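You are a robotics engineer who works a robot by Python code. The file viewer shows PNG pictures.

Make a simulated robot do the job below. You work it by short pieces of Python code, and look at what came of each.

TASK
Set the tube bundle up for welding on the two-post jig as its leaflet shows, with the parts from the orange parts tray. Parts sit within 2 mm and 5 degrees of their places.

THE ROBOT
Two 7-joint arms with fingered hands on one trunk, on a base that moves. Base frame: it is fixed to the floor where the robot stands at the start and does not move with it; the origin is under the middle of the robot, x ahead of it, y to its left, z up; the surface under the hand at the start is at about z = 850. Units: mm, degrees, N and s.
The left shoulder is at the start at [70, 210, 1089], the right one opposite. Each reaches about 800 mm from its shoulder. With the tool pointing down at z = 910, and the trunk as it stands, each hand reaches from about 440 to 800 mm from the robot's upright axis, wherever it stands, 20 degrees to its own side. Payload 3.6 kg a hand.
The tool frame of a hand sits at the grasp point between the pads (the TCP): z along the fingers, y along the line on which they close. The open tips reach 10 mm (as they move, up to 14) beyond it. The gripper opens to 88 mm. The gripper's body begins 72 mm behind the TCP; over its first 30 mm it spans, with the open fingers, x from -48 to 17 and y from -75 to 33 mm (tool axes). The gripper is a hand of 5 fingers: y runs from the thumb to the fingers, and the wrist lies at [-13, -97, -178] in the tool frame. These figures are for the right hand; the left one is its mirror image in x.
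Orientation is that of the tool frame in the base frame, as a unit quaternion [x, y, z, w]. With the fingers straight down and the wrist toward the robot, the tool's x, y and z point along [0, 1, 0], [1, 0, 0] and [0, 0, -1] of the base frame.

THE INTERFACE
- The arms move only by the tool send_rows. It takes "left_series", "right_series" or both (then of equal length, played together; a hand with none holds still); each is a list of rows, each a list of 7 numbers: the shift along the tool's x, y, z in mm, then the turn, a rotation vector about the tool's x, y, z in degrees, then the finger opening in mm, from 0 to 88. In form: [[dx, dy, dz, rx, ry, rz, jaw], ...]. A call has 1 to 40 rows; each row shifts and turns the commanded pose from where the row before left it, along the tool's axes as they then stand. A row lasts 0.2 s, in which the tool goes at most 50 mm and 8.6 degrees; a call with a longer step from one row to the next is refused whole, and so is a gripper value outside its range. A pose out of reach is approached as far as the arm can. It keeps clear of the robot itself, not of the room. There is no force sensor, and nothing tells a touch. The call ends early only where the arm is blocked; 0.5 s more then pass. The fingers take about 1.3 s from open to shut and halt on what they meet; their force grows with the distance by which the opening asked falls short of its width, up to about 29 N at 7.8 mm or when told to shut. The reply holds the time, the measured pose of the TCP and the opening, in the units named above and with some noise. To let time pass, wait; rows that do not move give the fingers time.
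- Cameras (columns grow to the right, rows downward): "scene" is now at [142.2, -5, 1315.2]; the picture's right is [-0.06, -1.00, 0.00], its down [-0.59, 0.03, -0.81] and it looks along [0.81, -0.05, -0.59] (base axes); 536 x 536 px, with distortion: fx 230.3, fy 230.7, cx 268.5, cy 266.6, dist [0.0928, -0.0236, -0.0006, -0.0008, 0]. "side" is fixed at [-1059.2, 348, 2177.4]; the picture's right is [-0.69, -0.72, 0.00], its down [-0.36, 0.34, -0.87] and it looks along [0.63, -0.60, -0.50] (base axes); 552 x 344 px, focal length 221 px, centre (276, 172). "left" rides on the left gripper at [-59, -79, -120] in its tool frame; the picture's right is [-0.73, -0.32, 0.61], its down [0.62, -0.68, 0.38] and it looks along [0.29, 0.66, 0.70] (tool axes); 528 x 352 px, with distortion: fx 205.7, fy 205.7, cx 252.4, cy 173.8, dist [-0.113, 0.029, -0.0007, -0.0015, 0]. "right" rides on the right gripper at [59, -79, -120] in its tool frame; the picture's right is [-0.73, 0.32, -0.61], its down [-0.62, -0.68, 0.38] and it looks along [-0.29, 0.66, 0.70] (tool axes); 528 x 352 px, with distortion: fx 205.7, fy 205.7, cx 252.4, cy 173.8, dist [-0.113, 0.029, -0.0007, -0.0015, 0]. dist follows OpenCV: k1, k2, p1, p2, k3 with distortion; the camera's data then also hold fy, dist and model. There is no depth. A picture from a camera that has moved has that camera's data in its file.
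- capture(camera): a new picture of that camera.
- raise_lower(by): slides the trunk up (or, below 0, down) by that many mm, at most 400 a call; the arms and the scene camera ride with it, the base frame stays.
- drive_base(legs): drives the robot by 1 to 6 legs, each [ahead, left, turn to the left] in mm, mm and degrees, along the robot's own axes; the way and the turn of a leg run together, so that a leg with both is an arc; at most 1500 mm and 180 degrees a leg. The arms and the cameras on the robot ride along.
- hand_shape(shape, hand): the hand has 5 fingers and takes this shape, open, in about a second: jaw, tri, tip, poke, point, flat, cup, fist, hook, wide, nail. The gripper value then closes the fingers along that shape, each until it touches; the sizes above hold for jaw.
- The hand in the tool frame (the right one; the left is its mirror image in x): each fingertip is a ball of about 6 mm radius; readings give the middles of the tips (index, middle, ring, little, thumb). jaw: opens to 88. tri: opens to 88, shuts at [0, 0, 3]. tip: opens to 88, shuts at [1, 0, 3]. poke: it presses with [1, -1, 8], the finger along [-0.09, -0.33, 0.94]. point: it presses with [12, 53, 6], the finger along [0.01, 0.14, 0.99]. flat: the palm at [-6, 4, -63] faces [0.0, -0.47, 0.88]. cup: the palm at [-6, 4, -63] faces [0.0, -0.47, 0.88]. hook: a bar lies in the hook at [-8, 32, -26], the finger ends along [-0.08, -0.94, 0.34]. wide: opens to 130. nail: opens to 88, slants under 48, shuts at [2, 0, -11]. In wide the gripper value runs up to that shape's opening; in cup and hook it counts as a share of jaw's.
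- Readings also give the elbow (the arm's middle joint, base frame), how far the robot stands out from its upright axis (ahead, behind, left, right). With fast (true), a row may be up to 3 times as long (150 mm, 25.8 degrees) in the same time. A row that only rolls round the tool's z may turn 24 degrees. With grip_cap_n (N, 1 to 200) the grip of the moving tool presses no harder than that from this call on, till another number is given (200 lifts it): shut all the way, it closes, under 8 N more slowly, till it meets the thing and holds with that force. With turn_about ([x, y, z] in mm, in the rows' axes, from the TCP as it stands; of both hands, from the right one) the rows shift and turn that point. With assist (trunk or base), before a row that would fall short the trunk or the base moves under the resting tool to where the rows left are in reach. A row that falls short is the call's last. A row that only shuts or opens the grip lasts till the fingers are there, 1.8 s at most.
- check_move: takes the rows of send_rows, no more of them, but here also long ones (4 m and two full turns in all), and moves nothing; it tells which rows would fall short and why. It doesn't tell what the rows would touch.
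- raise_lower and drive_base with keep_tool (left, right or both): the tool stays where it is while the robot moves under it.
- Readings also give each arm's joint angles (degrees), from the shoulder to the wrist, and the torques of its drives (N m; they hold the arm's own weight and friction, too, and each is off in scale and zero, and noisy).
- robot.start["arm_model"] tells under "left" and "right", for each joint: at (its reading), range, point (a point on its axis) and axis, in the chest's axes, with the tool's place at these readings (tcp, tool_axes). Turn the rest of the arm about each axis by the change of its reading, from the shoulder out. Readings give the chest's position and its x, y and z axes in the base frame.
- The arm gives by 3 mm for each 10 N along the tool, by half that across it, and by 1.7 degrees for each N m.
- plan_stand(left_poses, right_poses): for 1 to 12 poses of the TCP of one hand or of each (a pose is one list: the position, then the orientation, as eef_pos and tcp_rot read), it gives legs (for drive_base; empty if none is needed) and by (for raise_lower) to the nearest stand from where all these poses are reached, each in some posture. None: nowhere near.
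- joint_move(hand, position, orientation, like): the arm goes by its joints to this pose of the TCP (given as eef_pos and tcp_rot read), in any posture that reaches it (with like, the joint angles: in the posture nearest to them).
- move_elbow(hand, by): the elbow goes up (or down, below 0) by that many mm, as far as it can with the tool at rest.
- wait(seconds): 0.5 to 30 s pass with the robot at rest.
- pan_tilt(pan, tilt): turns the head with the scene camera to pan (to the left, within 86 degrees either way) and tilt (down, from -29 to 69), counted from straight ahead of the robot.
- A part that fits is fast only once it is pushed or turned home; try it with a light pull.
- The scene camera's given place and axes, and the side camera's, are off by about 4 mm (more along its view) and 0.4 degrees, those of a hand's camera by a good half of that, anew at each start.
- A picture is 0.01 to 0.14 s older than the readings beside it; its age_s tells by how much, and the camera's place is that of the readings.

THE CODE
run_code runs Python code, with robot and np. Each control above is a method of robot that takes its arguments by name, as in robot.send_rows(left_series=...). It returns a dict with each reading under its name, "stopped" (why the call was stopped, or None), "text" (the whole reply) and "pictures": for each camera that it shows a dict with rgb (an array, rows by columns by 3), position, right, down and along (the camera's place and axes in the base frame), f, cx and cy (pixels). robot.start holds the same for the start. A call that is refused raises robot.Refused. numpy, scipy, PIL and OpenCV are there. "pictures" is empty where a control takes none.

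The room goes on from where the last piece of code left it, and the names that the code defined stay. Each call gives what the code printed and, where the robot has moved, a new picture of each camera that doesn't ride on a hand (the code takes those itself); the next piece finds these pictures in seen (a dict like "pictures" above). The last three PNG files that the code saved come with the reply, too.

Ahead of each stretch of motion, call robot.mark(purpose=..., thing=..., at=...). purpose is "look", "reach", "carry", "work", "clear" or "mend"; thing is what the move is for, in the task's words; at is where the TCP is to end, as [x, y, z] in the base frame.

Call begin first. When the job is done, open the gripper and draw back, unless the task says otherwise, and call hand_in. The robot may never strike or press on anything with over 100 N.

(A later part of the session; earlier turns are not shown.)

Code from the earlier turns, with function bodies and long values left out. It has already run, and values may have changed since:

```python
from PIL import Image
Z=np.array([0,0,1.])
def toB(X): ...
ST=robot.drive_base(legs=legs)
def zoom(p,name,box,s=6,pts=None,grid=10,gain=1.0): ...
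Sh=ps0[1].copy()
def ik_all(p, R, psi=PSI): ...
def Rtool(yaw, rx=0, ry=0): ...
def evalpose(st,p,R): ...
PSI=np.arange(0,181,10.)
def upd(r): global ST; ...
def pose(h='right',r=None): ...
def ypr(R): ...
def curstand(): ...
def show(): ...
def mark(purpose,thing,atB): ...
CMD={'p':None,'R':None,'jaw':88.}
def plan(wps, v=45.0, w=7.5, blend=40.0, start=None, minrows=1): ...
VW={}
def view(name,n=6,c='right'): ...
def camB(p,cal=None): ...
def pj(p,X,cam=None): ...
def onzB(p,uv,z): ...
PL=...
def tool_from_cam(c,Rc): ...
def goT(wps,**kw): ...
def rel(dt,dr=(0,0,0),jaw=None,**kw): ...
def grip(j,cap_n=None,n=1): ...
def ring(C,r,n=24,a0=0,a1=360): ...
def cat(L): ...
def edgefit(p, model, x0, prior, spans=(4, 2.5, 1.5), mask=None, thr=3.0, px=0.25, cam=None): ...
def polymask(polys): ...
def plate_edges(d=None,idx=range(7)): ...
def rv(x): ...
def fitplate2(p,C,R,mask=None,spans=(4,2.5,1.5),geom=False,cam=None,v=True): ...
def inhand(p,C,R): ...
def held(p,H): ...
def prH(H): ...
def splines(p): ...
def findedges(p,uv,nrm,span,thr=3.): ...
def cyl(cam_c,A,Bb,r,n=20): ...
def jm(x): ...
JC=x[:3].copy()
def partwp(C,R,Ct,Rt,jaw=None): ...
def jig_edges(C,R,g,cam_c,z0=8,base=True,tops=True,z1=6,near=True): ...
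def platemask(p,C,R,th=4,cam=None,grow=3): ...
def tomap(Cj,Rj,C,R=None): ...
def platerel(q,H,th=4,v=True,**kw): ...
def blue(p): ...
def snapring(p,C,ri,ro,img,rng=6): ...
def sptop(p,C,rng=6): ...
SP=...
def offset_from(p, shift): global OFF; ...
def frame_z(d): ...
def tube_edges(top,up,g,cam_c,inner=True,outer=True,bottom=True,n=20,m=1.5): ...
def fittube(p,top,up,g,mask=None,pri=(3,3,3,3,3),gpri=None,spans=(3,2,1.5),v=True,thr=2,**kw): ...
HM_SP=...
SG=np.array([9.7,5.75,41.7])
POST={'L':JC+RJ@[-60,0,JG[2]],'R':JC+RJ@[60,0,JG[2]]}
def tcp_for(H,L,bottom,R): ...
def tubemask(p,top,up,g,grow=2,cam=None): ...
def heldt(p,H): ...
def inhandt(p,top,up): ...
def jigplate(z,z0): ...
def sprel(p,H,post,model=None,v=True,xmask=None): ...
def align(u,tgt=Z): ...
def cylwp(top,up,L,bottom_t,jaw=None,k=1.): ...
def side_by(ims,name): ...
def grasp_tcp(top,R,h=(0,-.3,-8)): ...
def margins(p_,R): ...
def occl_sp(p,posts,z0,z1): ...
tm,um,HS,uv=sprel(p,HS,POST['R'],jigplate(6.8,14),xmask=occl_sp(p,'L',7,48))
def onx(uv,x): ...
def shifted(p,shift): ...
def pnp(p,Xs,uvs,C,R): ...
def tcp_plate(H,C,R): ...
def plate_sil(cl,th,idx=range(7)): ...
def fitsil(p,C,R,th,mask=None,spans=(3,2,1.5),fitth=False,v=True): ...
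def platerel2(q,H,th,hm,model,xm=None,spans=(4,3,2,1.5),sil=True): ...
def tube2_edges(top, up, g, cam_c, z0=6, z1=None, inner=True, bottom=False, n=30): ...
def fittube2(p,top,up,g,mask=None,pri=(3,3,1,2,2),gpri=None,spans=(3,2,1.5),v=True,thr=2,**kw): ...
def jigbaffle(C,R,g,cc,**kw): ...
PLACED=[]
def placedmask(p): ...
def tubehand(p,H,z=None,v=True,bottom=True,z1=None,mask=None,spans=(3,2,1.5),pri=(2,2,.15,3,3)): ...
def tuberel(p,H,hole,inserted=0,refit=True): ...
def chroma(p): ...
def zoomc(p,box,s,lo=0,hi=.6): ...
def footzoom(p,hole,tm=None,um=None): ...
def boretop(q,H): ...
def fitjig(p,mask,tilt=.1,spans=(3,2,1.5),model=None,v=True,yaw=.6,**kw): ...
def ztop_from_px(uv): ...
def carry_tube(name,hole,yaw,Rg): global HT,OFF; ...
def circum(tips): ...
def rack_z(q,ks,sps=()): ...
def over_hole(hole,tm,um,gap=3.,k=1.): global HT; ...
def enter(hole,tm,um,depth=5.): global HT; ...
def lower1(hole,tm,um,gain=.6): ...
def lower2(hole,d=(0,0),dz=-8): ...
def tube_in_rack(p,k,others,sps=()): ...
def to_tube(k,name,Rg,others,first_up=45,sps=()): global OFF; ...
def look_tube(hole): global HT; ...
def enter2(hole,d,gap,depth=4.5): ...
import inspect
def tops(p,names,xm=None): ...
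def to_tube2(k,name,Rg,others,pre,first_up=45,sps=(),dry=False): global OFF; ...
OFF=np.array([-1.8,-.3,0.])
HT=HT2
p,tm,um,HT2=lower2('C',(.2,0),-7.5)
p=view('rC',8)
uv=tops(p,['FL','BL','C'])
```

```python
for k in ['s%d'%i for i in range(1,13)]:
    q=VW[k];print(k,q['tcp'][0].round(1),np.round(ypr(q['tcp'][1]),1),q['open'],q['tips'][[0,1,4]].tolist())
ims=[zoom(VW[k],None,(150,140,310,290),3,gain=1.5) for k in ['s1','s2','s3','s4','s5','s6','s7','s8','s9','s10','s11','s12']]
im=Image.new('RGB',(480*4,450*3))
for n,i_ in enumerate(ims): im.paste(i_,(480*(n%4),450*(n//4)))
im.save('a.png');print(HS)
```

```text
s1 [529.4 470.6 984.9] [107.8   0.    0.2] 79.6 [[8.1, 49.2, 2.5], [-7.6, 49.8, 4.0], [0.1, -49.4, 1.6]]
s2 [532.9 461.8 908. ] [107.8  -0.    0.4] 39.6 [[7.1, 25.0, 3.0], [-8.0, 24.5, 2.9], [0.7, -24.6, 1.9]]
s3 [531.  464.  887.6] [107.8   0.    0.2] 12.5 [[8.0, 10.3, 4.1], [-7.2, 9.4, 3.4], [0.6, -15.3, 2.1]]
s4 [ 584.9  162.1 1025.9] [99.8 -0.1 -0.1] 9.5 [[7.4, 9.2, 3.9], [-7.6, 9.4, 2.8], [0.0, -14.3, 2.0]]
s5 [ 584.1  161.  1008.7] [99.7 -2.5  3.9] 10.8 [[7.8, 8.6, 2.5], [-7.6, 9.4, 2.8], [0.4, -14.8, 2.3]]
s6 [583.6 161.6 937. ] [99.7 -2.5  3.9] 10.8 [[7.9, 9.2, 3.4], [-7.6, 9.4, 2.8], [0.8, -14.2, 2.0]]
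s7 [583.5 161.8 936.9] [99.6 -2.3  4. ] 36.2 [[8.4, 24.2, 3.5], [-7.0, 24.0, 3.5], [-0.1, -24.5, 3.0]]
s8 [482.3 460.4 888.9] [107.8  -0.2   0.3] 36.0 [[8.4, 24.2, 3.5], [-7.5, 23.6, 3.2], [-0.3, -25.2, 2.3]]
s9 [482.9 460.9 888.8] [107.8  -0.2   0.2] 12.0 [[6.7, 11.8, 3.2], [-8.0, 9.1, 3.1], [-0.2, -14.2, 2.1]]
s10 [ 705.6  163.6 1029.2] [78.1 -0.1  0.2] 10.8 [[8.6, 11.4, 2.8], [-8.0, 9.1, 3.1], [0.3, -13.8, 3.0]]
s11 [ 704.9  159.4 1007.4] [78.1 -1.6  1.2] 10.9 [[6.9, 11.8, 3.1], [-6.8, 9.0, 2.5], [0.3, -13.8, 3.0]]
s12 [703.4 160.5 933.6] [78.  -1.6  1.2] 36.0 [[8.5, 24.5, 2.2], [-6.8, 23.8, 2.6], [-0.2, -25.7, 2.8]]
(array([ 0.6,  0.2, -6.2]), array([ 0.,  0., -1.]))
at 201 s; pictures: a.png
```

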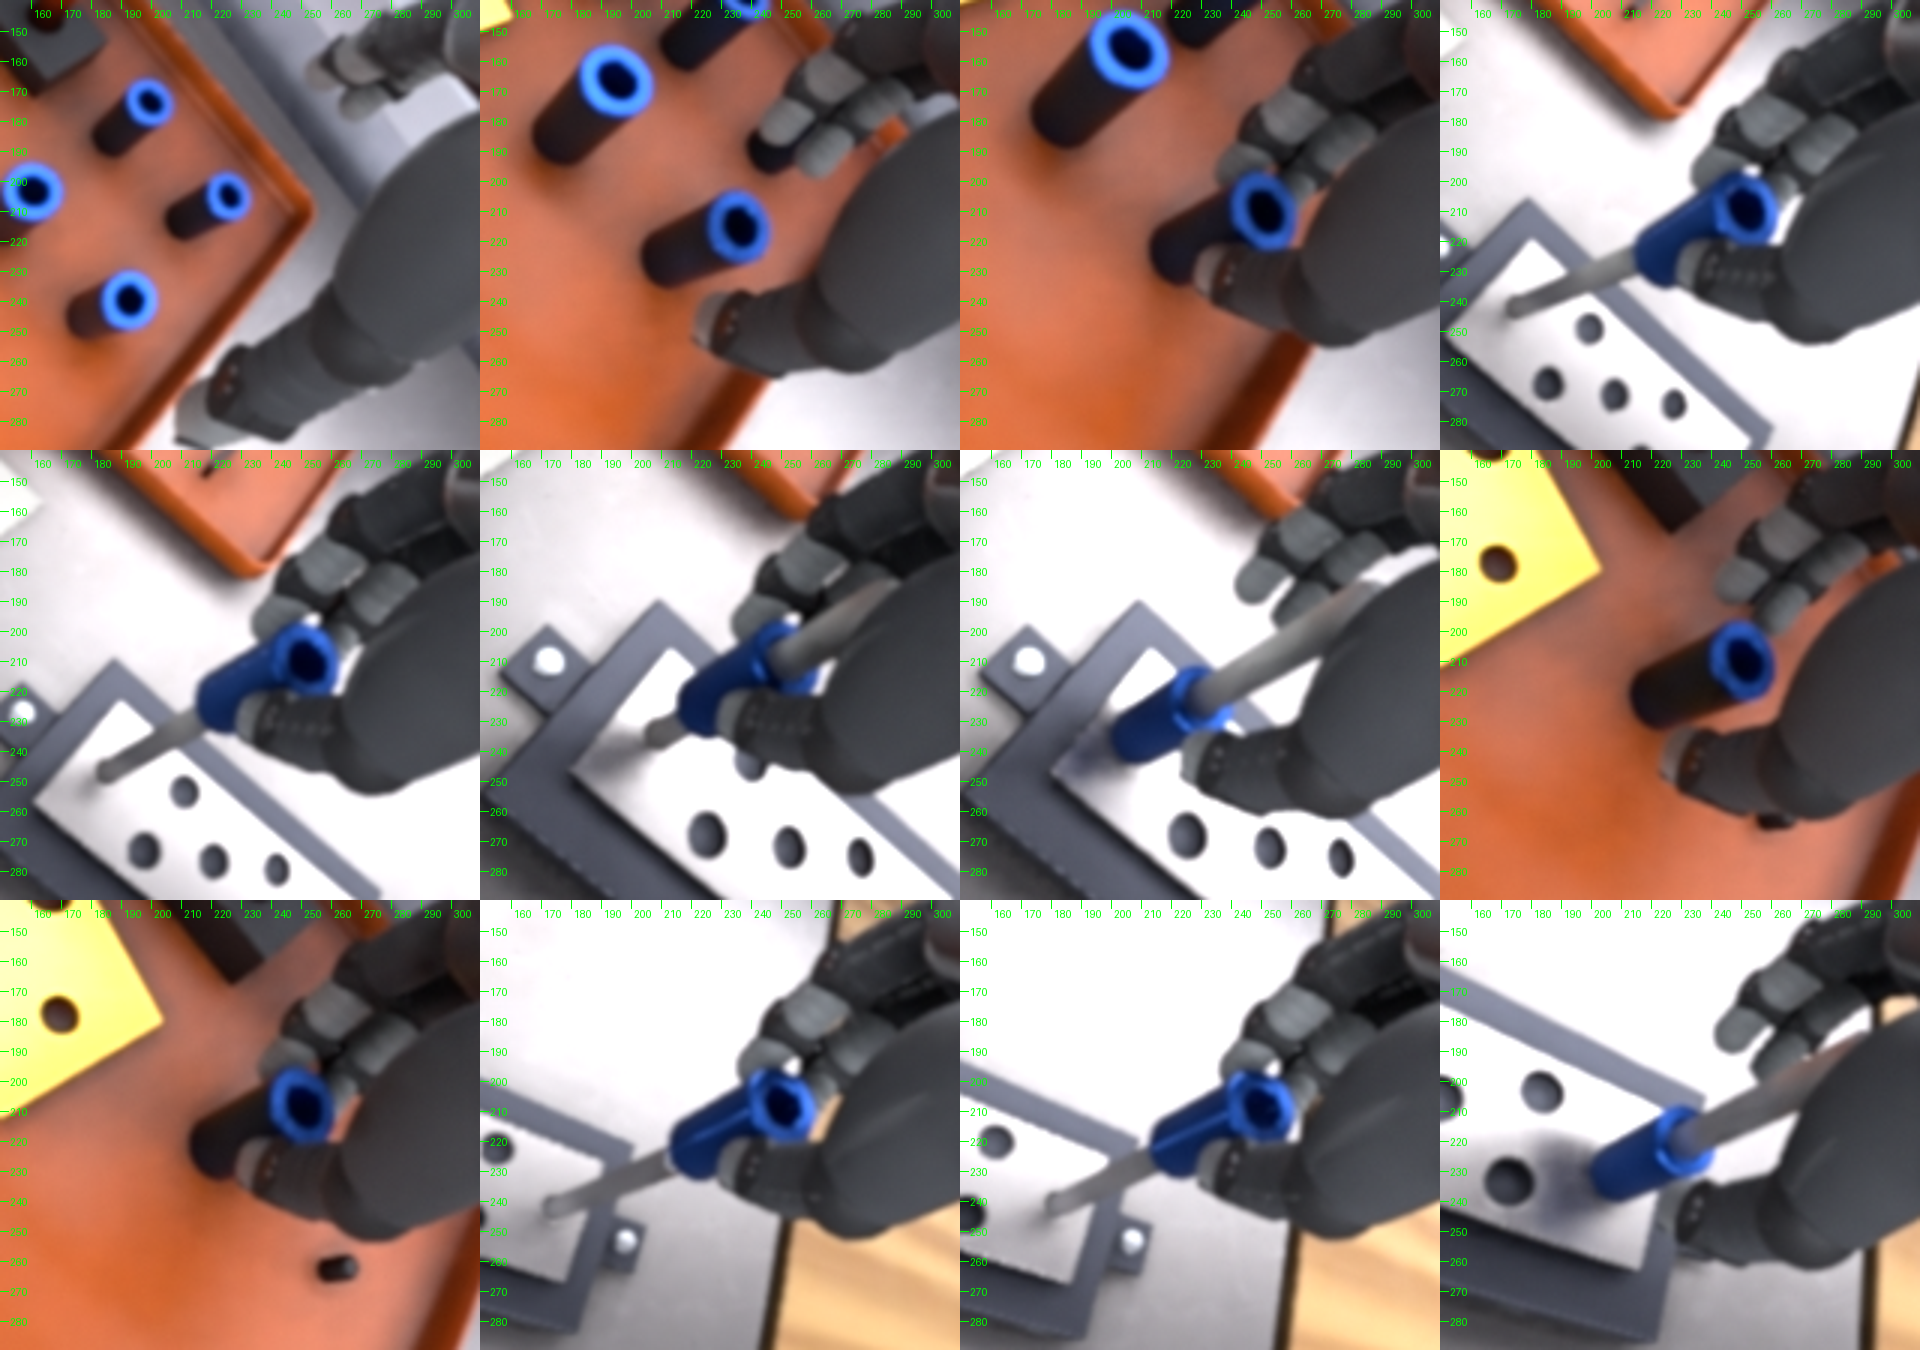

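```python
q=VW['s1']
for z in (865,875,885): print(z,[onzB(q,np.array(uv_,float),z).round(1).tolist() for uv_ in [(252,210),(200,148),(195,280)]])
Rg=Rtool(108)
for k in ('fl','fr'):
    g=grasp_tcp(SP[k],Rg,(0.3,-.3,-7));print(k,g,margins(g,Rg))
```

```text
865 [[[566.1, 575.4, 865.0]], [[445.1, 567.5, 865.0]], [[572.4, 447.0, 865.0]]]
875 [[[563.3, 567.1, 875.0]], [[447.4, 559.5, 875.0]], [[569.3, 444.1, 875.0]]]
885 [[[560.5, 558.8, 885.0]], [[449.6, 551.5, 885.0]], [[566.2, 441.1, 885.0]]]
fl [479.2 520.  888. ] None
fr [529.  522.8 888. ] None
at 201 s; pictures: none, as the robot has not moved
```

```python
def dry(wps,**kw):
    rows,Pk,Rk,j=plan([(np.array(p_,float)-OFF,R,j) for p_,R,j in wps],start=(CMD['p'],CMD['R']),**kw)
    print(len(rows),robot.check_move(right_series=rows)['text']);return rows,Pk,Rk
OFF=np.array([-2.5,-.3,-1.]);c0=CMD['p']+OFF
for k in ('fl','fr'):
    for yaw in (108,95,85):
        Rg=Rtool(yaw);g=grasp_tcp(SP[k],Rg,(0.3,-.3,-7));print(k,yaw,margins(g,Rg))
        dry([(c0+[0,0,45],CMD['R'],None),([g[0]+25,g[1]-90,985],Rg,38),(g+[0,0,35],Rg,38),(g,Rg,36)],v=42,blend=20)
for k in ['s3','s9','s11']:
    print(k,margins(*VW[k]['tcp']))
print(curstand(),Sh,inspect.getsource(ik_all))
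```

```text
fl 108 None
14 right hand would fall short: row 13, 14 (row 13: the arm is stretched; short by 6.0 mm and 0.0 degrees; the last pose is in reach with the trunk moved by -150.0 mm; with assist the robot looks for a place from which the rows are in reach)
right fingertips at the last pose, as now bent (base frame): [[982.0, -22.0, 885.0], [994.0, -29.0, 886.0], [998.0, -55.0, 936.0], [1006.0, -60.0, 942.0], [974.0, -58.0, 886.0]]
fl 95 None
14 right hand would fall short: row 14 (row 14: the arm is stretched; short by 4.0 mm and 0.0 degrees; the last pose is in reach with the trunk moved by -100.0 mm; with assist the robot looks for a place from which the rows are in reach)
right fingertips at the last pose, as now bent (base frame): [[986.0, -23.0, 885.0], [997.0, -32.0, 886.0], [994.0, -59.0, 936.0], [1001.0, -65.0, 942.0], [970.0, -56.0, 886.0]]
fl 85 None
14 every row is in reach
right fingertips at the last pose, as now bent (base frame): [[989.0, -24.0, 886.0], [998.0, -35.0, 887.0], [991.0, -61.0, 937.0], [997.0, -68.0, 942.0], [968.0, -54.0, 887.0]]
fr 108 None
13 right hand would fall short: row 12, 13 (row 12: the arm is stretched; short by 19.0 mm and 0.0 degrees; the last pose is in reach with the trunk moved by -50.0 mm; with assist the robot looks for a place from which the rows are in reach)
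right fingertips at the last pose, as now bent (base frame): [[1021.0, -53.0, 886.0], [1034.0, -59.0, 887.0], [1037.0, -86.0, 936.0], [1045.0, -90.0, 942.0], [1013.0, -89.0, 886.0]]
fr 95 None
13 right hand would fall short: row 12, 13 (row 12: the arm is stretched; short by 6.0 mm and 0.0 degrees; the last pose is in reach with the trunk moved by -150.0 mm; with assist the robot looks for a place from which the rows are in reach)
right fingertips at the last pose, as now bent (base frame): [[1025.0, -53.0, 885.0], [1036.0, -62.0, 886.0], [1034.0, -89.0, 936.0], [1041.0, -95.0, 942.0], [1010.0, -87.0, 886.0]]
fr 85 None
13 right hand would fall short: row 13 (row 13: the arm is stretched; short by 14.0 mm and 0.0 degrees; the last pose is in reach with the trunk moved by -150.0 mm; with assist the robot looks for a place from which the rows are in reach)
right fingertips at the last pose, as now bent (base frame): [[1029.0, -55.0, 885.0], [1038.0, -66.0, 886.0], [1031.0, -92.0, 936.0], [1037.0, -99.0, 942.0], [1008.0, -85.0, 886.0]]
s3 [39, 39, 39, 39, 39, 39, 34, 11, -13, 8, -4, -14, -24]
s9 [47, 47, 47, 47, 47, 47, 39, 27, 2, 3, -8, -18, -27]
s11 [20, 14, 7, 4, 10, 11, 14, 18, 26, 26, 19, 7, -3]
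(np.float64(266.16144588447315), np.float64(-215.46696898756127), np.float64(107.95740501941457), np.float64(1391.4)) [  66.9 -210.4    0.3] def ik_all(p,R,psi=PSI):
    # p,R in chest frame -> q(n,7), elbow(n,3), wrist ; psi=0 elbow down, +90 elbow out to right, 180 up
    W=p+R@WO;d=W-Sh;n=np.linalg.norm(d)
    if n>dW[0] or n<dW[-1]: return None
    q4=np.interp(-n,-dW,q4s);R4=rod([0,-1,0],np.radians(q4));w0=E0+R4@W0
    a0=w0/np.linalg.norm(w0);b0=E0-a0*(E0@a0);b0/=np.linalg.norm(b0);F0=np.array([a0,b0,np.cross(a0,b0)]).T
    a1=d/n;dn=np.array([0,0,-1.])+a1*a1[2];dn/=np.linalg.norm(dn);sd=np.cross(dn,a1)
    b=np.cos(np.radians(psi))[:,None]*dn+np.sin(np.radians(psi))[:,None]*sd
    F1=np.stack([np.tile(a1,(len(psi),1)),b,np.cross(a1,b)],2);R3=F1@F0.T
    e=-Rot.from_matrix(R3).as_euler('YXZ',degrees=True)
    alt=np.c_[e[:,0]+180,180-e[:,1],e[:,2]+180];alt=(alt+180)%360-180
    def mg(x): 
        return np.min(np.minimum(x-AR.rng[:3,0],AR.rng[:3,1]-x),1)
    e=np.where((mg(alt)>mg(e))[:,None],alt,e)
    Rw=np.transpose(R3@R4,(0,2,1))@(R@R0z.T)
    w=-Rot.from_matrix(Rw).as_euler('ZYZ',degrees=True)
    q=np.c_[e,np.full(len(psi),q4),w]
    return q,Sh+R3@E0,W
at 201 s; pictures: scene, side
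```

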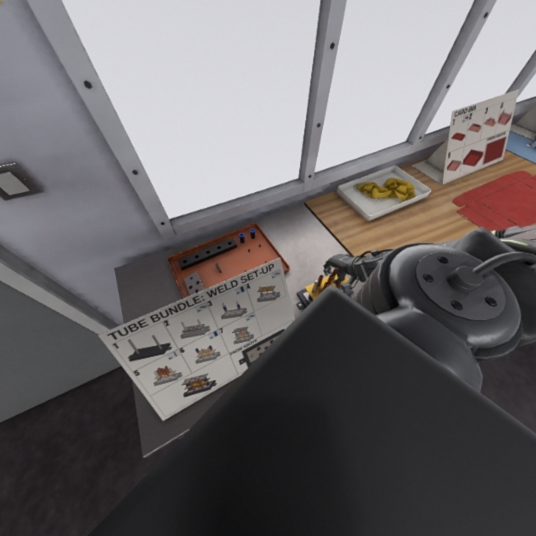

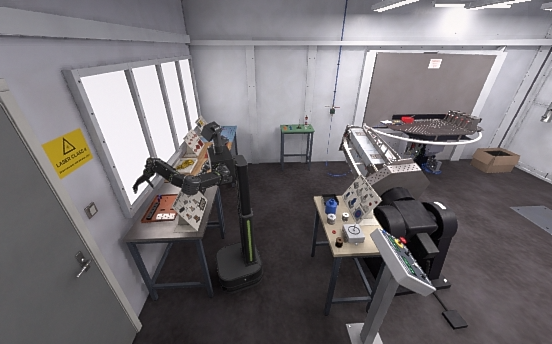

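```python
print(PSI);print('left',toB(np.array(ST['left_eef_pos'])) if 'left_eef_pos' in ST else list(ST.keys()))
print(PL['A'] if 'A' in PL else PL)
Rp=Rtool(180,18);gp=np.array([240.5,367.8,864])-Rp@np.array([-4,-1.5,-1.3])
poses={'fl108':(grasp_tcp(SP['fl'],Rtool(108),(0.3,-.3,-7)),Rtool(108)),'fr108':(grasp_tcp(SP['fr'],Rtool(108),(0.3,-.3,-7)),Rtool(108)),
'fl90':(grasp_tcp(SP['fl'],Rtool(90),(0.3,-.3,-7)),Rtool(90)),'fr90':(grasp_tcp(SP['fr'],Rtool(90),(0.3,-.3,-7)),Rtool(90)),
'Lh':(POST['L']+[0,0,43],Rtool(100)),'Ls':(POST['L']+[0,0,-25],Rtool(100)),'Rh':(POST['R']+[0,0,43],Rtool(78)),'Rs':(POST['R']+[0,0,-25],Rtool(78)),
'A':(gp,Rp),'Aup':(gp+[0,0,120],Rp),'Jh':(JC+[0,0,135],Rtool(90)),'Js':(JC+[0,0,98],Rtool(90))}
st=np.array(curstand())
for dz in (0,-40,-60,-80,-100):
    print('dz',dz)
    for k,(p_,R_) in poses.items():
        r=evalpose(st+[0,0,0,dz],p_,R_)
        if r is None: print('  ',k,None);continue
        q,m,cl,E,W=r;s=np.minimum(m,cl/3);b=np.argmax(s)
        ok=PSI[(m>3)&(cl>25)]
        print('  ',k,'best psi',PSI[b],'margin',round(m[b]),'clear',round(cl[b]),'q4',round(q[b,3]),'ok psi',(ok.min(),ok.max()) if len(ok) else None)
```

```text
[  0.  10.  20.  30.  40.  50.  60.  70.  80.  90. 100. 110. 120. 130. 140. 150. 160. 170. 180.]
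left [ -99.   246.9 1379.5]
[240.5 367.8 867.   90.5  -1.  -18.9]
dz 0
   fl108 None
   fr108 None
   fl90 None
   fr90 None
   Lh best psi 50.0 margin 11 clear 161 q4 133 ok psi (np.float64(40.0), np.float64(180.0))
   Ls best psi 50.0 margin 22 clear 135 q4 122 ok psi (np.float64(20.0), np.float64(170.0))
   Rh best psi 130.0 margin 23 clear 223 q4 121 ok psi (np.float64(40.0), np.float64(170.0))
   Rs best psi 50.0 margin 25 clear 203 q4 111 ok psi (np.float64(10.0), np.float64(170.0))
   A best psi 130.0 margin 15 clear 31 q4 29 ok psi (np.float64(120.0), np.float64(140.0))
   Aup best psi 110.0 margin 33 clear 116 q4 65 ok psi (np.float64(50.0), np.float64(130.0))
   Jh best psi 140.0 margin 21 clear 183 q4 123 ok psi (np.float64(30.0), np.float64(180.0))
   Js best psi 150.0 margin 27 clear 171 q4 117 ok psi (np.float64(20.0), np.float64(180.0))
dz -40
   fl108 best psi 130.0 margin 14 clear 39 q4 24 ok psi (np.float64(90.0), np.float64(130.0))
   fr108 None
   fl90 best psi 130.0 margin 24 clear 51 q4 36 ok psi (np.float64(90.0), np.float64(140.0))
   fr90 best psi 140.0 margin 17 clear 51 q4 27 ok psi (np.float64(80.0), np.float64(150.0))
   Lh best psi 50.0 margin 6 clear 161 q4 138 ok psi (np.float64(50.0), np.float64(180.0))
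   Ls best psi 50.0 margin 16 clear 135 q4 128 ok psi (np.float64(30.0), np.float64(180.0))
   Rh best psi 120.0 margin 19 clear 223 q4 125 ok psi (np.float64(50.0), np.float64(170.0))
   Rs best psi 150.0 margin 27 clear 203 q4 117 ok psi (np.float64(30.0), np.float64(170.0))
   A best psi 130.0 margin 14 clear 44 q4 47 ok psi (np.float64(110.0), np.float64(140.0))
   Aup best psi 110.0 margin 33 clear 113 q4 71 ok psi (np.float64(60.0), np.float64(130.0))
   Jh best psi 60.0 margin 15 clear 183 q4 129 ok psi (np.float64(40.0), np.float64(180.0))
   Js best psi 140.0 margin 20 clear 171 q4 124 ok psi (np.float64(30.0), np.float64(180.0))
dz -60
   fl108 best psi 130.0 margin 24 clear 52 q4 35 ok psi (np.float64(80.0), np.float64(140.0))
   fr108 best psi 120.0 margin 19 clear 43 q4 21 ok psi (np.float64(60.0), np.float64(130.0))
   fl90 best psi 130.0 margin 22 clear 56 q4 44 ok psi (np.float64(90.0), np.float64(140.0))
   fr90 best psi 130.0 margin 25 clear 60 q4 37 ok psi (np.float64(70.0), np.float64(140.0))
   Lh best psi 50.0 margin 4 clear 161 q4 140 ok psi (np.float64(50.0), np.float64(180.0))
   Ls best psi 50.0 margin 13 clear 135 q4 131 ok psi (np.float64(40.0), np.float64(180.0))
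   Rh best psi 120.0 margin 17 clear 223 q4 127 ok psi (np.float64(50.0), np.float64(160.0))
   Rs best psi 140.0 margin 24 clear 203 q4 120 ok psi (np.float64(30.0), np.float64(170.0))
   A best psi 130.0 margin 14 clear 47 q4 52 ok psi (np.float64(110.0), np.float64(140.0))
   Aup best psi 110.0 margin 32 clear 110 q4 73 ok psi (np.float64(70.0), np.float64(130.0))
   Jh best psi 60.0 margin 13 clear 183 q4 131 ok psi (np.float64(50.0), np.float64(170.0))
   Js best psi 60.0 margin 18 clear 171 q4 126 ok psi (np.float64(40.0), np.float64(180.0))
dz -80
   fl108 best psi 130.0 margin 22 clear 59 q4 42 ok psi (np.float64(80.0), np.float64(140.0))
   fr108 best psi 120.0 margin 30 clear 59 q4 33 ok psi (np.float64(50.0), np.float64(130.0))
   fl90 best psi 130.0 margin 19 clear 59 q4 49 ok psi (np.float64(90.0), np.float64(140.0))
   fr90 best psi 130.0 margin 22 clear 67 q4 44 ok psi (np.float64(60.0), np.float64(140.0))
   Lh best psi 60.0 margin 2 clear 161 q4 142 ok psi None
   Ls best psi 50.0 margin 10 clear 135 q4 134 ok psi (np.float64(40.0), np.float64(180.0))
   Rh best psi 130.0 margin 15 clear 223 q4 129 ok psi (np.float64(60.0), np.float64(160.0))
   Rs best psi 130.0 margin 22 clear 203 q4 122 ok psi (np.float64(40.0), np.float64(170.0))
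   A best psi 120.0 margin 23 clear 40 q4 57 ok psi (np.float64(110.0), np.float64(140.0))
   Aup best psi 110.0 margin 31 clear 107 q4 75 ok psi (np.float64(70.0), np.float64(130.0))
   Jh best psi 60.0 margin 11 clear 183 q4 133 ok psi (np.float64(50.0), np.float64(170.0))
   Js best psi 60.0 margin 15 clear 171 q4 129 ok psi (np.float64(40.0), np.float64(180.0))
dz -100
   fl108 best psi 120.0 margin 32 clear 59 q4 48 ok psi (np.float64(70.0), np.float64(140.0))
   fr108 best psi 120.0 margin 35 clear 68 q4 40 ok psi (np.float64(50.0), np.float64(140.0))
   fl90 best psi 120.0 margin 30 clear 56 q4 54 ok psi (np.float64(80.0), np.float64(140.0))
   fr90 best psi 120.0 margin 33 clear 68 q4 49 ok psi (np.float64(50.0), np.float64(140.0))
   Lh best psi 60.0 margin 1 clear 161 q4 143 ok psi None
   Ls best psi 50.0 margin 7 clear 135 q4 137 ok psi (np.float64(50.0), np.float64(180.0))
   Rh best psi 130.0 margin 14 clear 223 q4 130 ok psi (np.float64(60.0), np.float64(160.0))
   Rs best psi 130.0 margin 20 clear 203 q4 124 ok psi (np.float64(40.0), np.float64(170.0))
   A best psi 120.0 margin 23 clear 40 q4 61 ok psi (np.float64(110.0), np.float64(130.0))
   Aup best psi 110.0 margin 29 clear 104 q4 77 ok psi (np.float64(80.0), np.float64(130.0))
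   Jh best psi 60.0 margin 9 clear 183 q4 135 ok psi (np.float64(60.0), np.float64(170.0))
   Js best psi 60.0 margin 13 clear 171 q4 131 ok psi (np.float64(50.0), np.float64(170.0))
at 201 s; pictures: none, as the robot has not moved
```

```python
print('left elbow',toB(np.array(ST['left_elbow'])) if 'left_elbow' in ST else [k for k in ST.keys()])
Rg=Rtool(90);HGS=np.array([.3,-.3,-7.]);g=grasp_tcp(SP['fr'],Rg,HGS);mark('reach','spacer',g)
OFF=np.array([-2.5,-.3,-1.]);c0=CMD['p']+OFF
goT([(c0+[0,0,50],CMD['R'],None),([g[0]+25,g[1]-100,1005],Rg,36),(g+[0,0,66],Rg,36)],v=42,blend=25)
p=view('u1',6)
def sp_in_tool(p,ks):
    t_,Rt=tool_from_cam(*camB(p));out={}
    for k in ks:
        o=sptop(p,SP[k])
        if o is None: print(k,None);continue
        out[k]=o[0];print(k,o[0].round(2).tolist(),'r',round(o[1],2),round(o[2],2),'in tool',(Rt.T@(o[0]-t_)).round(2).tolist())
    return out
o=sp_in_tool(p,['fl','fr'])
zoom(p,'a.png',(130,130,310,290),6,[pj(p,x) for x in o.values()],gain=1.3)
```

```text
left elbow [-224.2  -94.8 1483. ]
rows 12 err [-3.4, 2.4, -1.6] [0.07, 0.15, 0.11]
t 204.5 tcp [528.2 525.4 953.4] yaw,rx,ry [90.11, -0.07, 0.15] open 34.6 q [  68.   45. -110.   42.   86.  -20.   30.] psi/clear [120. 108. 147.] stand [ 266.  -213.3  108.  1392.4]
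fl [479.33, 518.51, 895.0] r 5.34 9.83 in tool [49.38, -4.84, 57.29]
fr [529.09, 521.24, 895.0] r 5.24 9.91 in tool [-0.39, -2.18, 57.26]
at 204 s; pictures: scene, side, a.png
```

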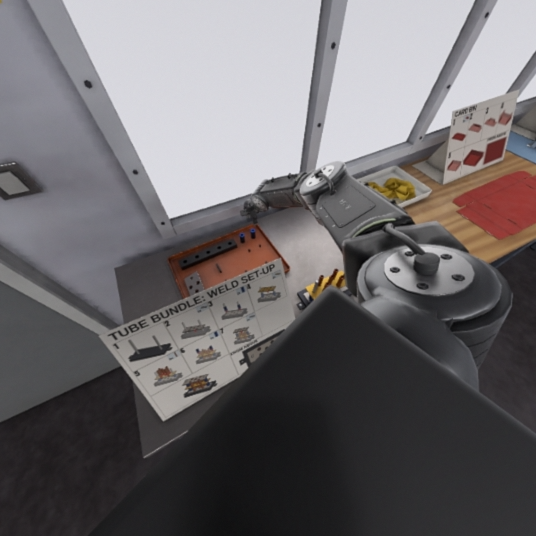

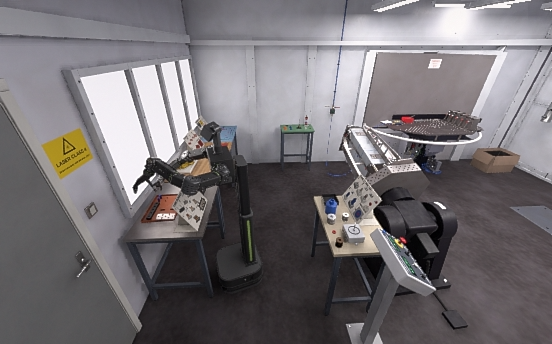

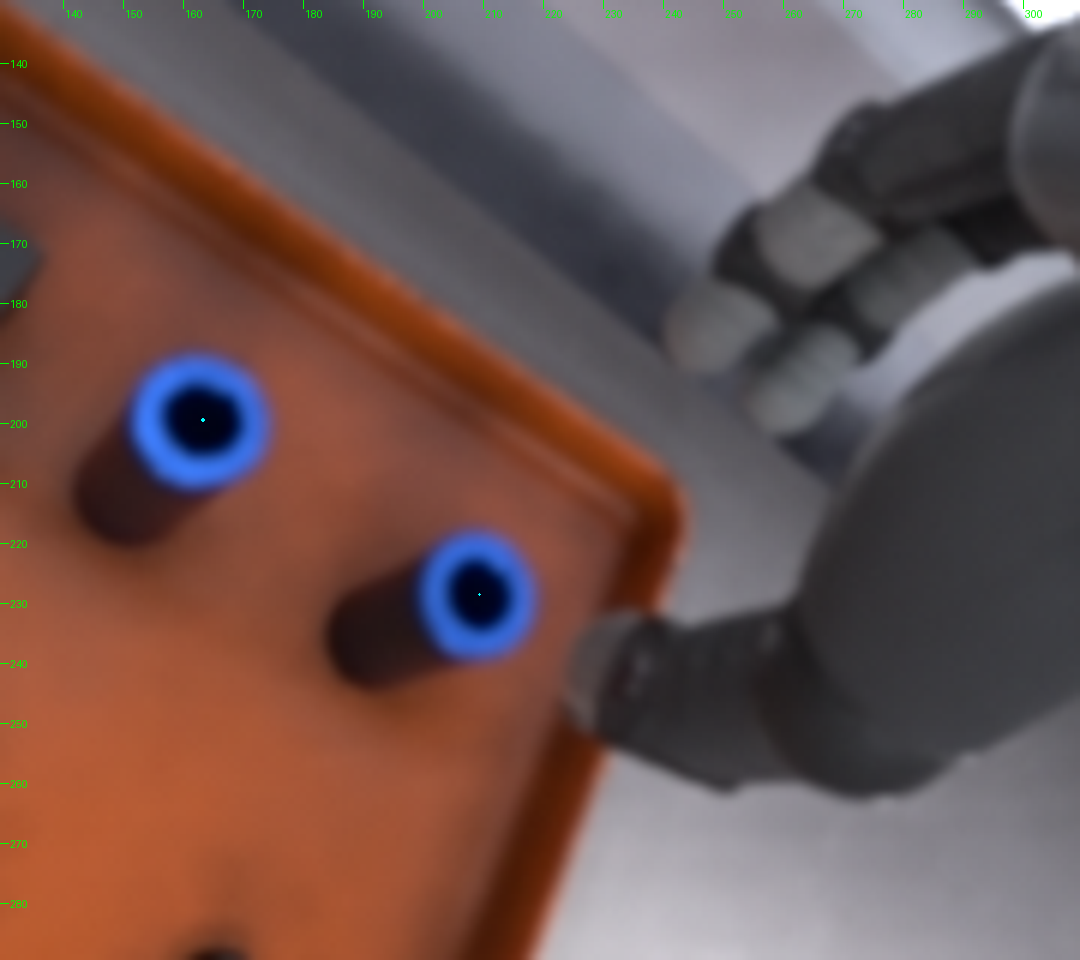

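```python
print(onzB(p,np.array([200,150.]),850).round())
z0=curstand()[3]
upd(robot.raise_lower(by=-50));show();print(ST['stopped'])
CMD['p']=CMD['p']+[0,0,-50]
print('cmd-meas',(CMD['p']-pose()[0]).round(1))
p=view('u2',6);o=sp_in_tool(p,['fl','fr'])
zoom(p,'a.png',(130,130,310,290),6,[pj(p,x) for x in o.values()],gain=1.3)
```

```text
[[479. 624. 850.]]
t 205.7 tcp [530.  523.9 904.1] yaw,rx,ry [90.11, -0.07, 0.15] open 34.6 q [  70.   45. -114.   42.   88.  -18.   30.] psi/clear [122.  75. 105.] stand [ 265.6 -213.9  108.  1340.6]
None
cmd-meas [ 1.6 -0.9  0.9]
fl [479.2, 519.23, 895.0] r 5.36 9.73 in tool [50.09, -4.46, 7.88]
fr [528.99, 522.03, 895.0] r 5.27 10.04 in tool [0.3, -1.8, 7.87]
at 206 s; pictures: scene, side, a.png
```

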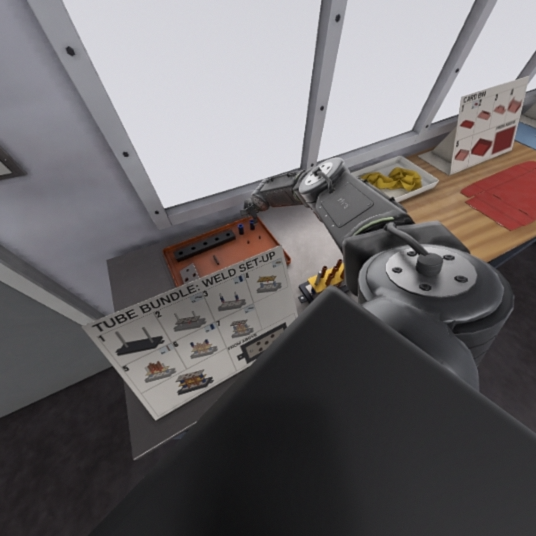

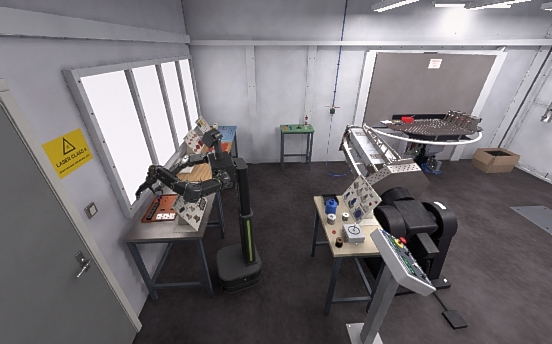

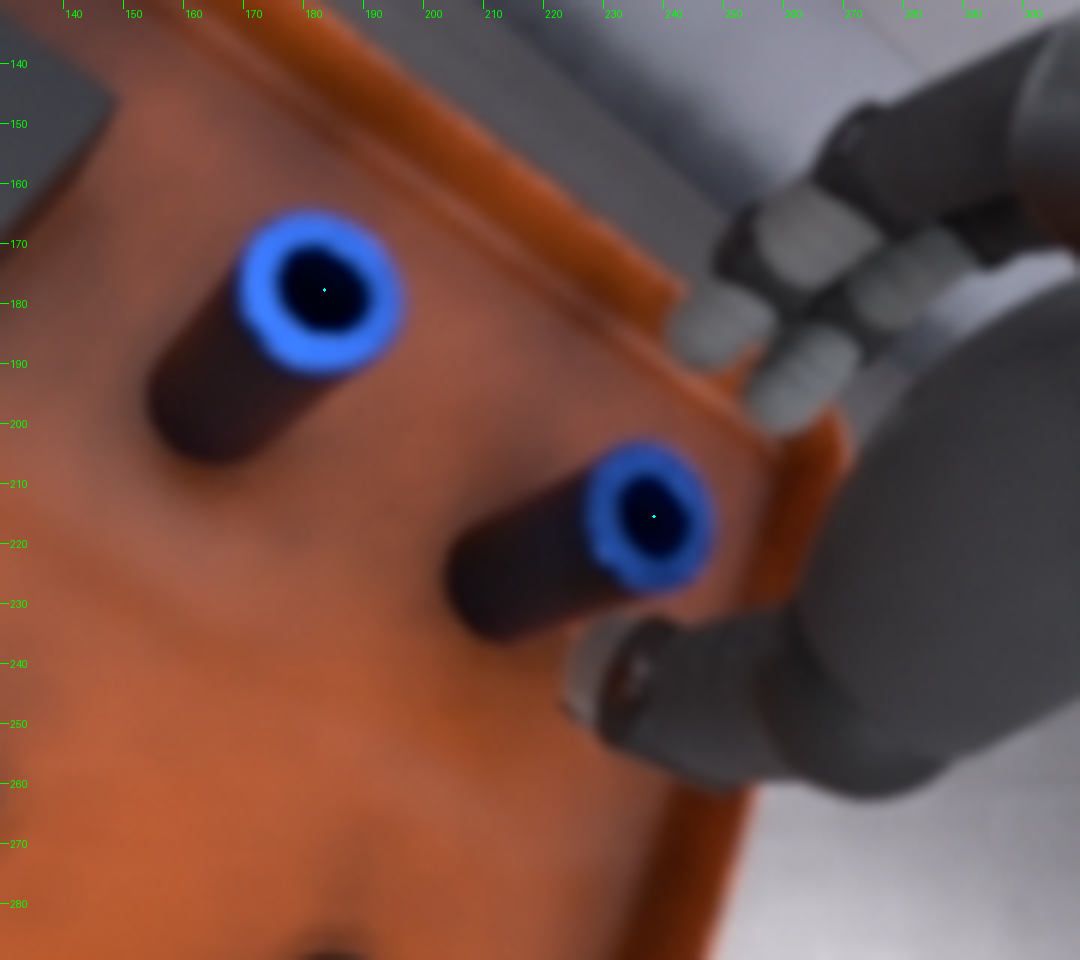

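```python
rel((0,-1.3,14.6),v=14)
p=view('u3',6);o=sp_in_tool(p,['fl','fr'])
zoom(p,'a.png',(130,130,310,290),6,[pj(p,x) for x in o.values()],gain=1.3)
```

```text
rows 3 err [-3.33, 1.64, -0.6] [0.07, 0.15, 0.11]
t 206.9 tcp [528.3 523.3 889.8] yaw,rx,ry [90.11, -0.07, 0.15] open 34.6 q [  67.   43. -112.   38.   91.  -18.   27.] psi/clear [122.  63.  91.] stand [ 265.4 -213.6  108.  1340.5]
fl [480.07, 520.5, 895.0] r 5.5 9.9 in tool [48.22, -1.61, -4.43]
fr [530.53, 523.17, 895.0] r 5.28 10.27 in tool [-2.25, 0.94, -4.48]
at 207 s; pictures: scene, side, a.png
```

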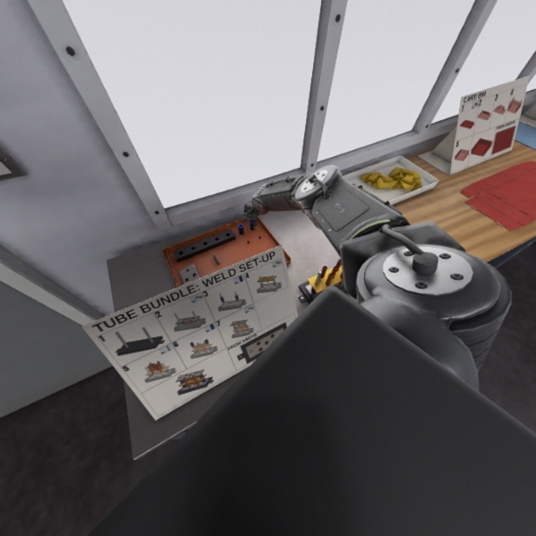

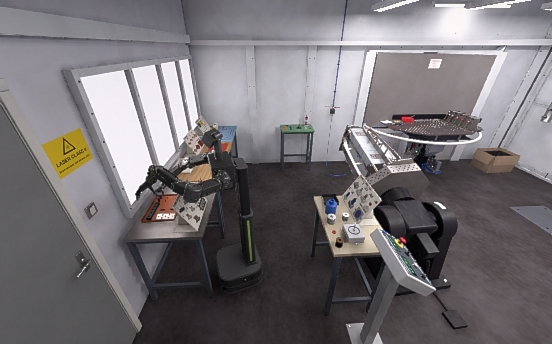

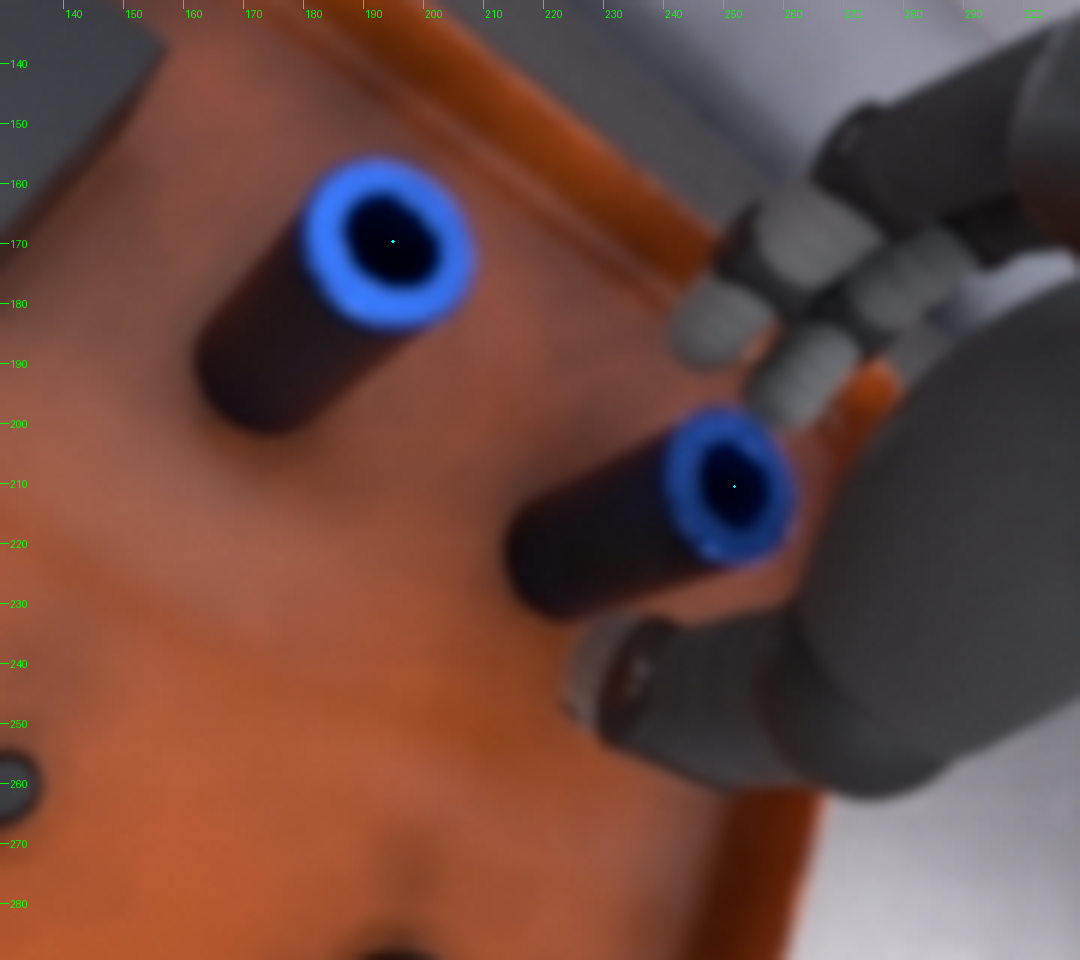

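```python
grip(0,8)
p=view('u4',6)
top,up,i=fittube(p,*heldt(p,(np.array([0,.5,-6.5]),-Z)),SG,HM_SP,(2,2,1,3,3));HS=inhandt(p,top,up);print(HS[0].round(2),np.degrees(HS[1][:2]).round(2))
zoom(p,'a.png',(170,150,300,270),8,i['uv'],gain=1.5)
```

```text
t 208.3 tcp [528.5 523.4 889.7] yaw,rx,ry [90.11, -0.07, 0.15] open 11.6 q [  67.   43. -112.   38.   91.  -18.   27.] psi/clear [122.  63.  91.] stand [ 265.4 -213.5  108.  1340.5]
[[7.9, 7.8, 4.2], [-7.1, 11.5, 3.2], [-20.5, -5.2, -47.0], [-31.8, -7.3, -52.4], [-0.3, -15.9, 2.8]]
top [528.48, 524.02, 896.36] tilt [-2.56, 4.43] g [9.7, 5.75, 41.3] n 64 med 0.402 sd [0.41, 0.53, 0.78, 0.38, 0.32]
[-0.   1.7 -6. ] [2.6 4.6]
at 208 s; pictures: scene, side, a.png
```

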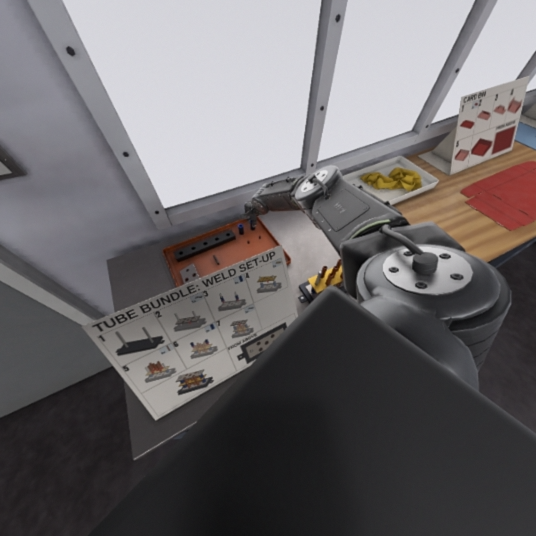

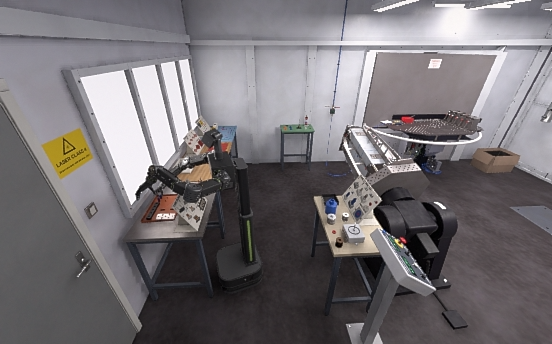

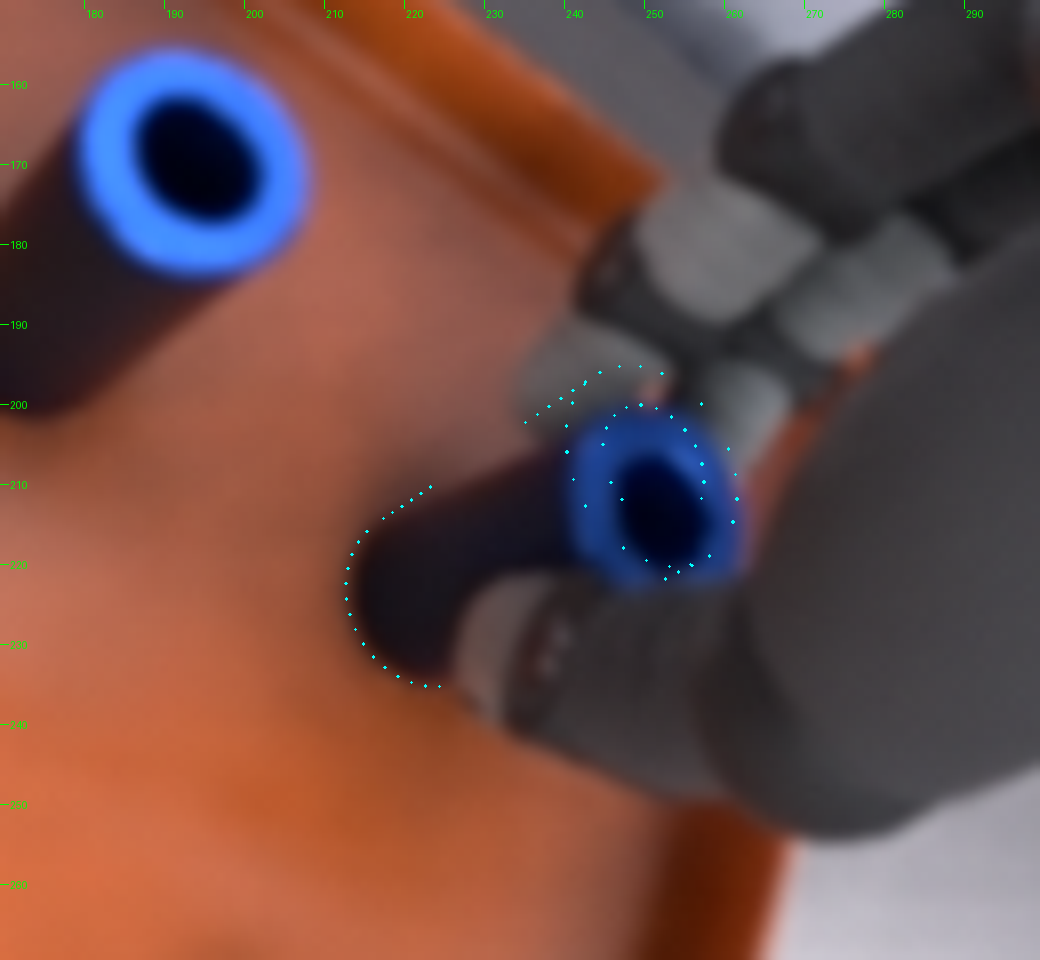

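```python
def spinit(p,z=-6.5):
    t_,Rt=tool_from_cam(*camB(p));o=sptop(p,t_+Rt@np.array([0,0,z]),5)
    c=o[0] if o is not None else snapring(p,t_+Rt@np.array([0,0,z]),5.5,9,blue(p),5)
    return Rt.T@(c-t_)
def sphand(p,H=None,z=-6.5):
    if H is None: H=(spinit(p,z),-Z)
    top,up,i=fittube(p,*heldt(p,H),SG,HM_SP,(2,2,1,3,3),spans=(2,1.5,1.5));H=inhandt(p,top,up);print('in hand',H[0].round(2),np.degrees(H[1][:2]).round(2));return H,i
print(spinit(p))
HS,i=sphand(p)
zoom(p,'a.png',(170,150,300,270),8,i['uv'],gain=1.5)
```

```text
[-2.  -2.1 -6.5]
top [531.88, 521.67, 894.74] tilt [1.52, -0.24] g [9.7, 5.75, 41.3] n 70 med 0.146 sd [0.33, 0.44, 0.62, 0.3, 0.29]
in hand [-3.4 -0.7 -4.4] [-1.5 -0.1]
at 208 s; pictures: a.png
```

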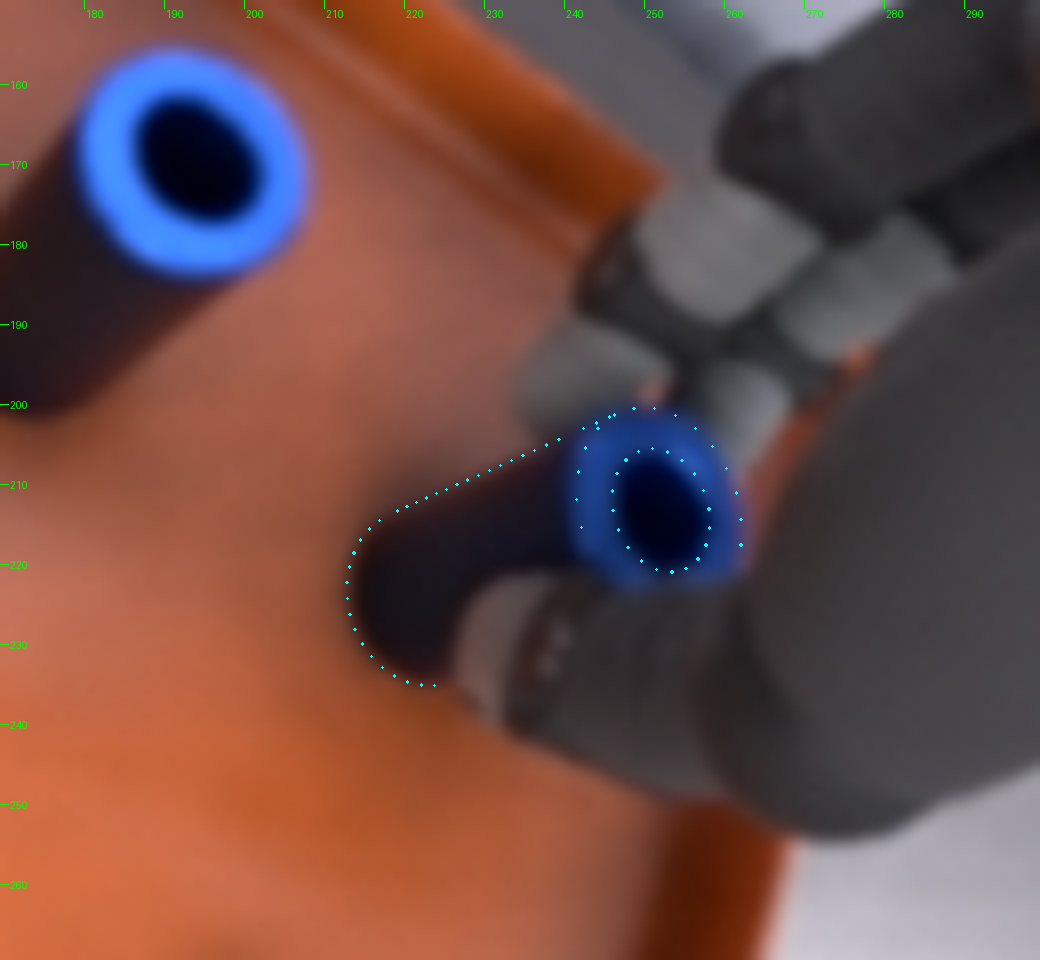

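```python
HS=(np.array([-1.5,-1.,-6.5]),np.array([0,0,-1.]))
mark('carry','spacer',POST['L']+[0,0,-28])
OFF=np.array([-1.8,0.,0.]);Rj=Rtool(100);h=tcp_for(HS,SG[2],POST['L']+[0,0,8],Rj);c0=CMD['p']+OFF
goT([(c0+[0,0,55],Rg,None),([h[0]-8,h[1]+110,h[2]+6],Rj,None),(h,Rj,None)],v=38,blend=25)
p=view('u5',8);HS,i=sphand(p)
tm,um,HS2,uv=sprel(p,HS,POST['L'],jigbaffle,xmask=placedmask(p))
zoom(p,'a.png',(140,160,300,300),7,uv,gain=1.1)
```

```text
rows 13 err [-3.65, 1.04, -2.82] [-0.31, 0.11, -0.36]
t 212.2 tcp [ 582.1  161.1 1024.8] yaw,rx,ry [99.64, 0.28, 0.16] open 10.1 q [  85.  126. -121.  139.   35.  -34.   46.] psi/clear [109. 156. 314.] stand [ 266.2 -215.7  108.  1339.9]
top [589.28, 161.88, 1030.56] tilt [2.84, 1.52] g [9.7, 5.75, 41.3] n 70 med 0.148 sd [0.26, 0.6, 0.7, 0.41, 0.23]
in hand [-4.7  0.5 -4.7] [-3.  1.]
top [589.37, 162.1, 1030.3] tilt [2.89, 1.65] g [9.7, 5.75, 41.3] n 70 med 0.147 sd [0.24, 0.5, 0.55, 0.35, 0.22]
jig shift [1.06, 1.54, -1.89, -0.15] n 184 med 0.257
  in hand [-4.78, 0.67, -4.42] [-3.06, 1.1]  bottom rel post [0.68, -0.1, 6.14] tilt [2.89, 1.65]
at 212 s; pictures: scene, side, a.png
```

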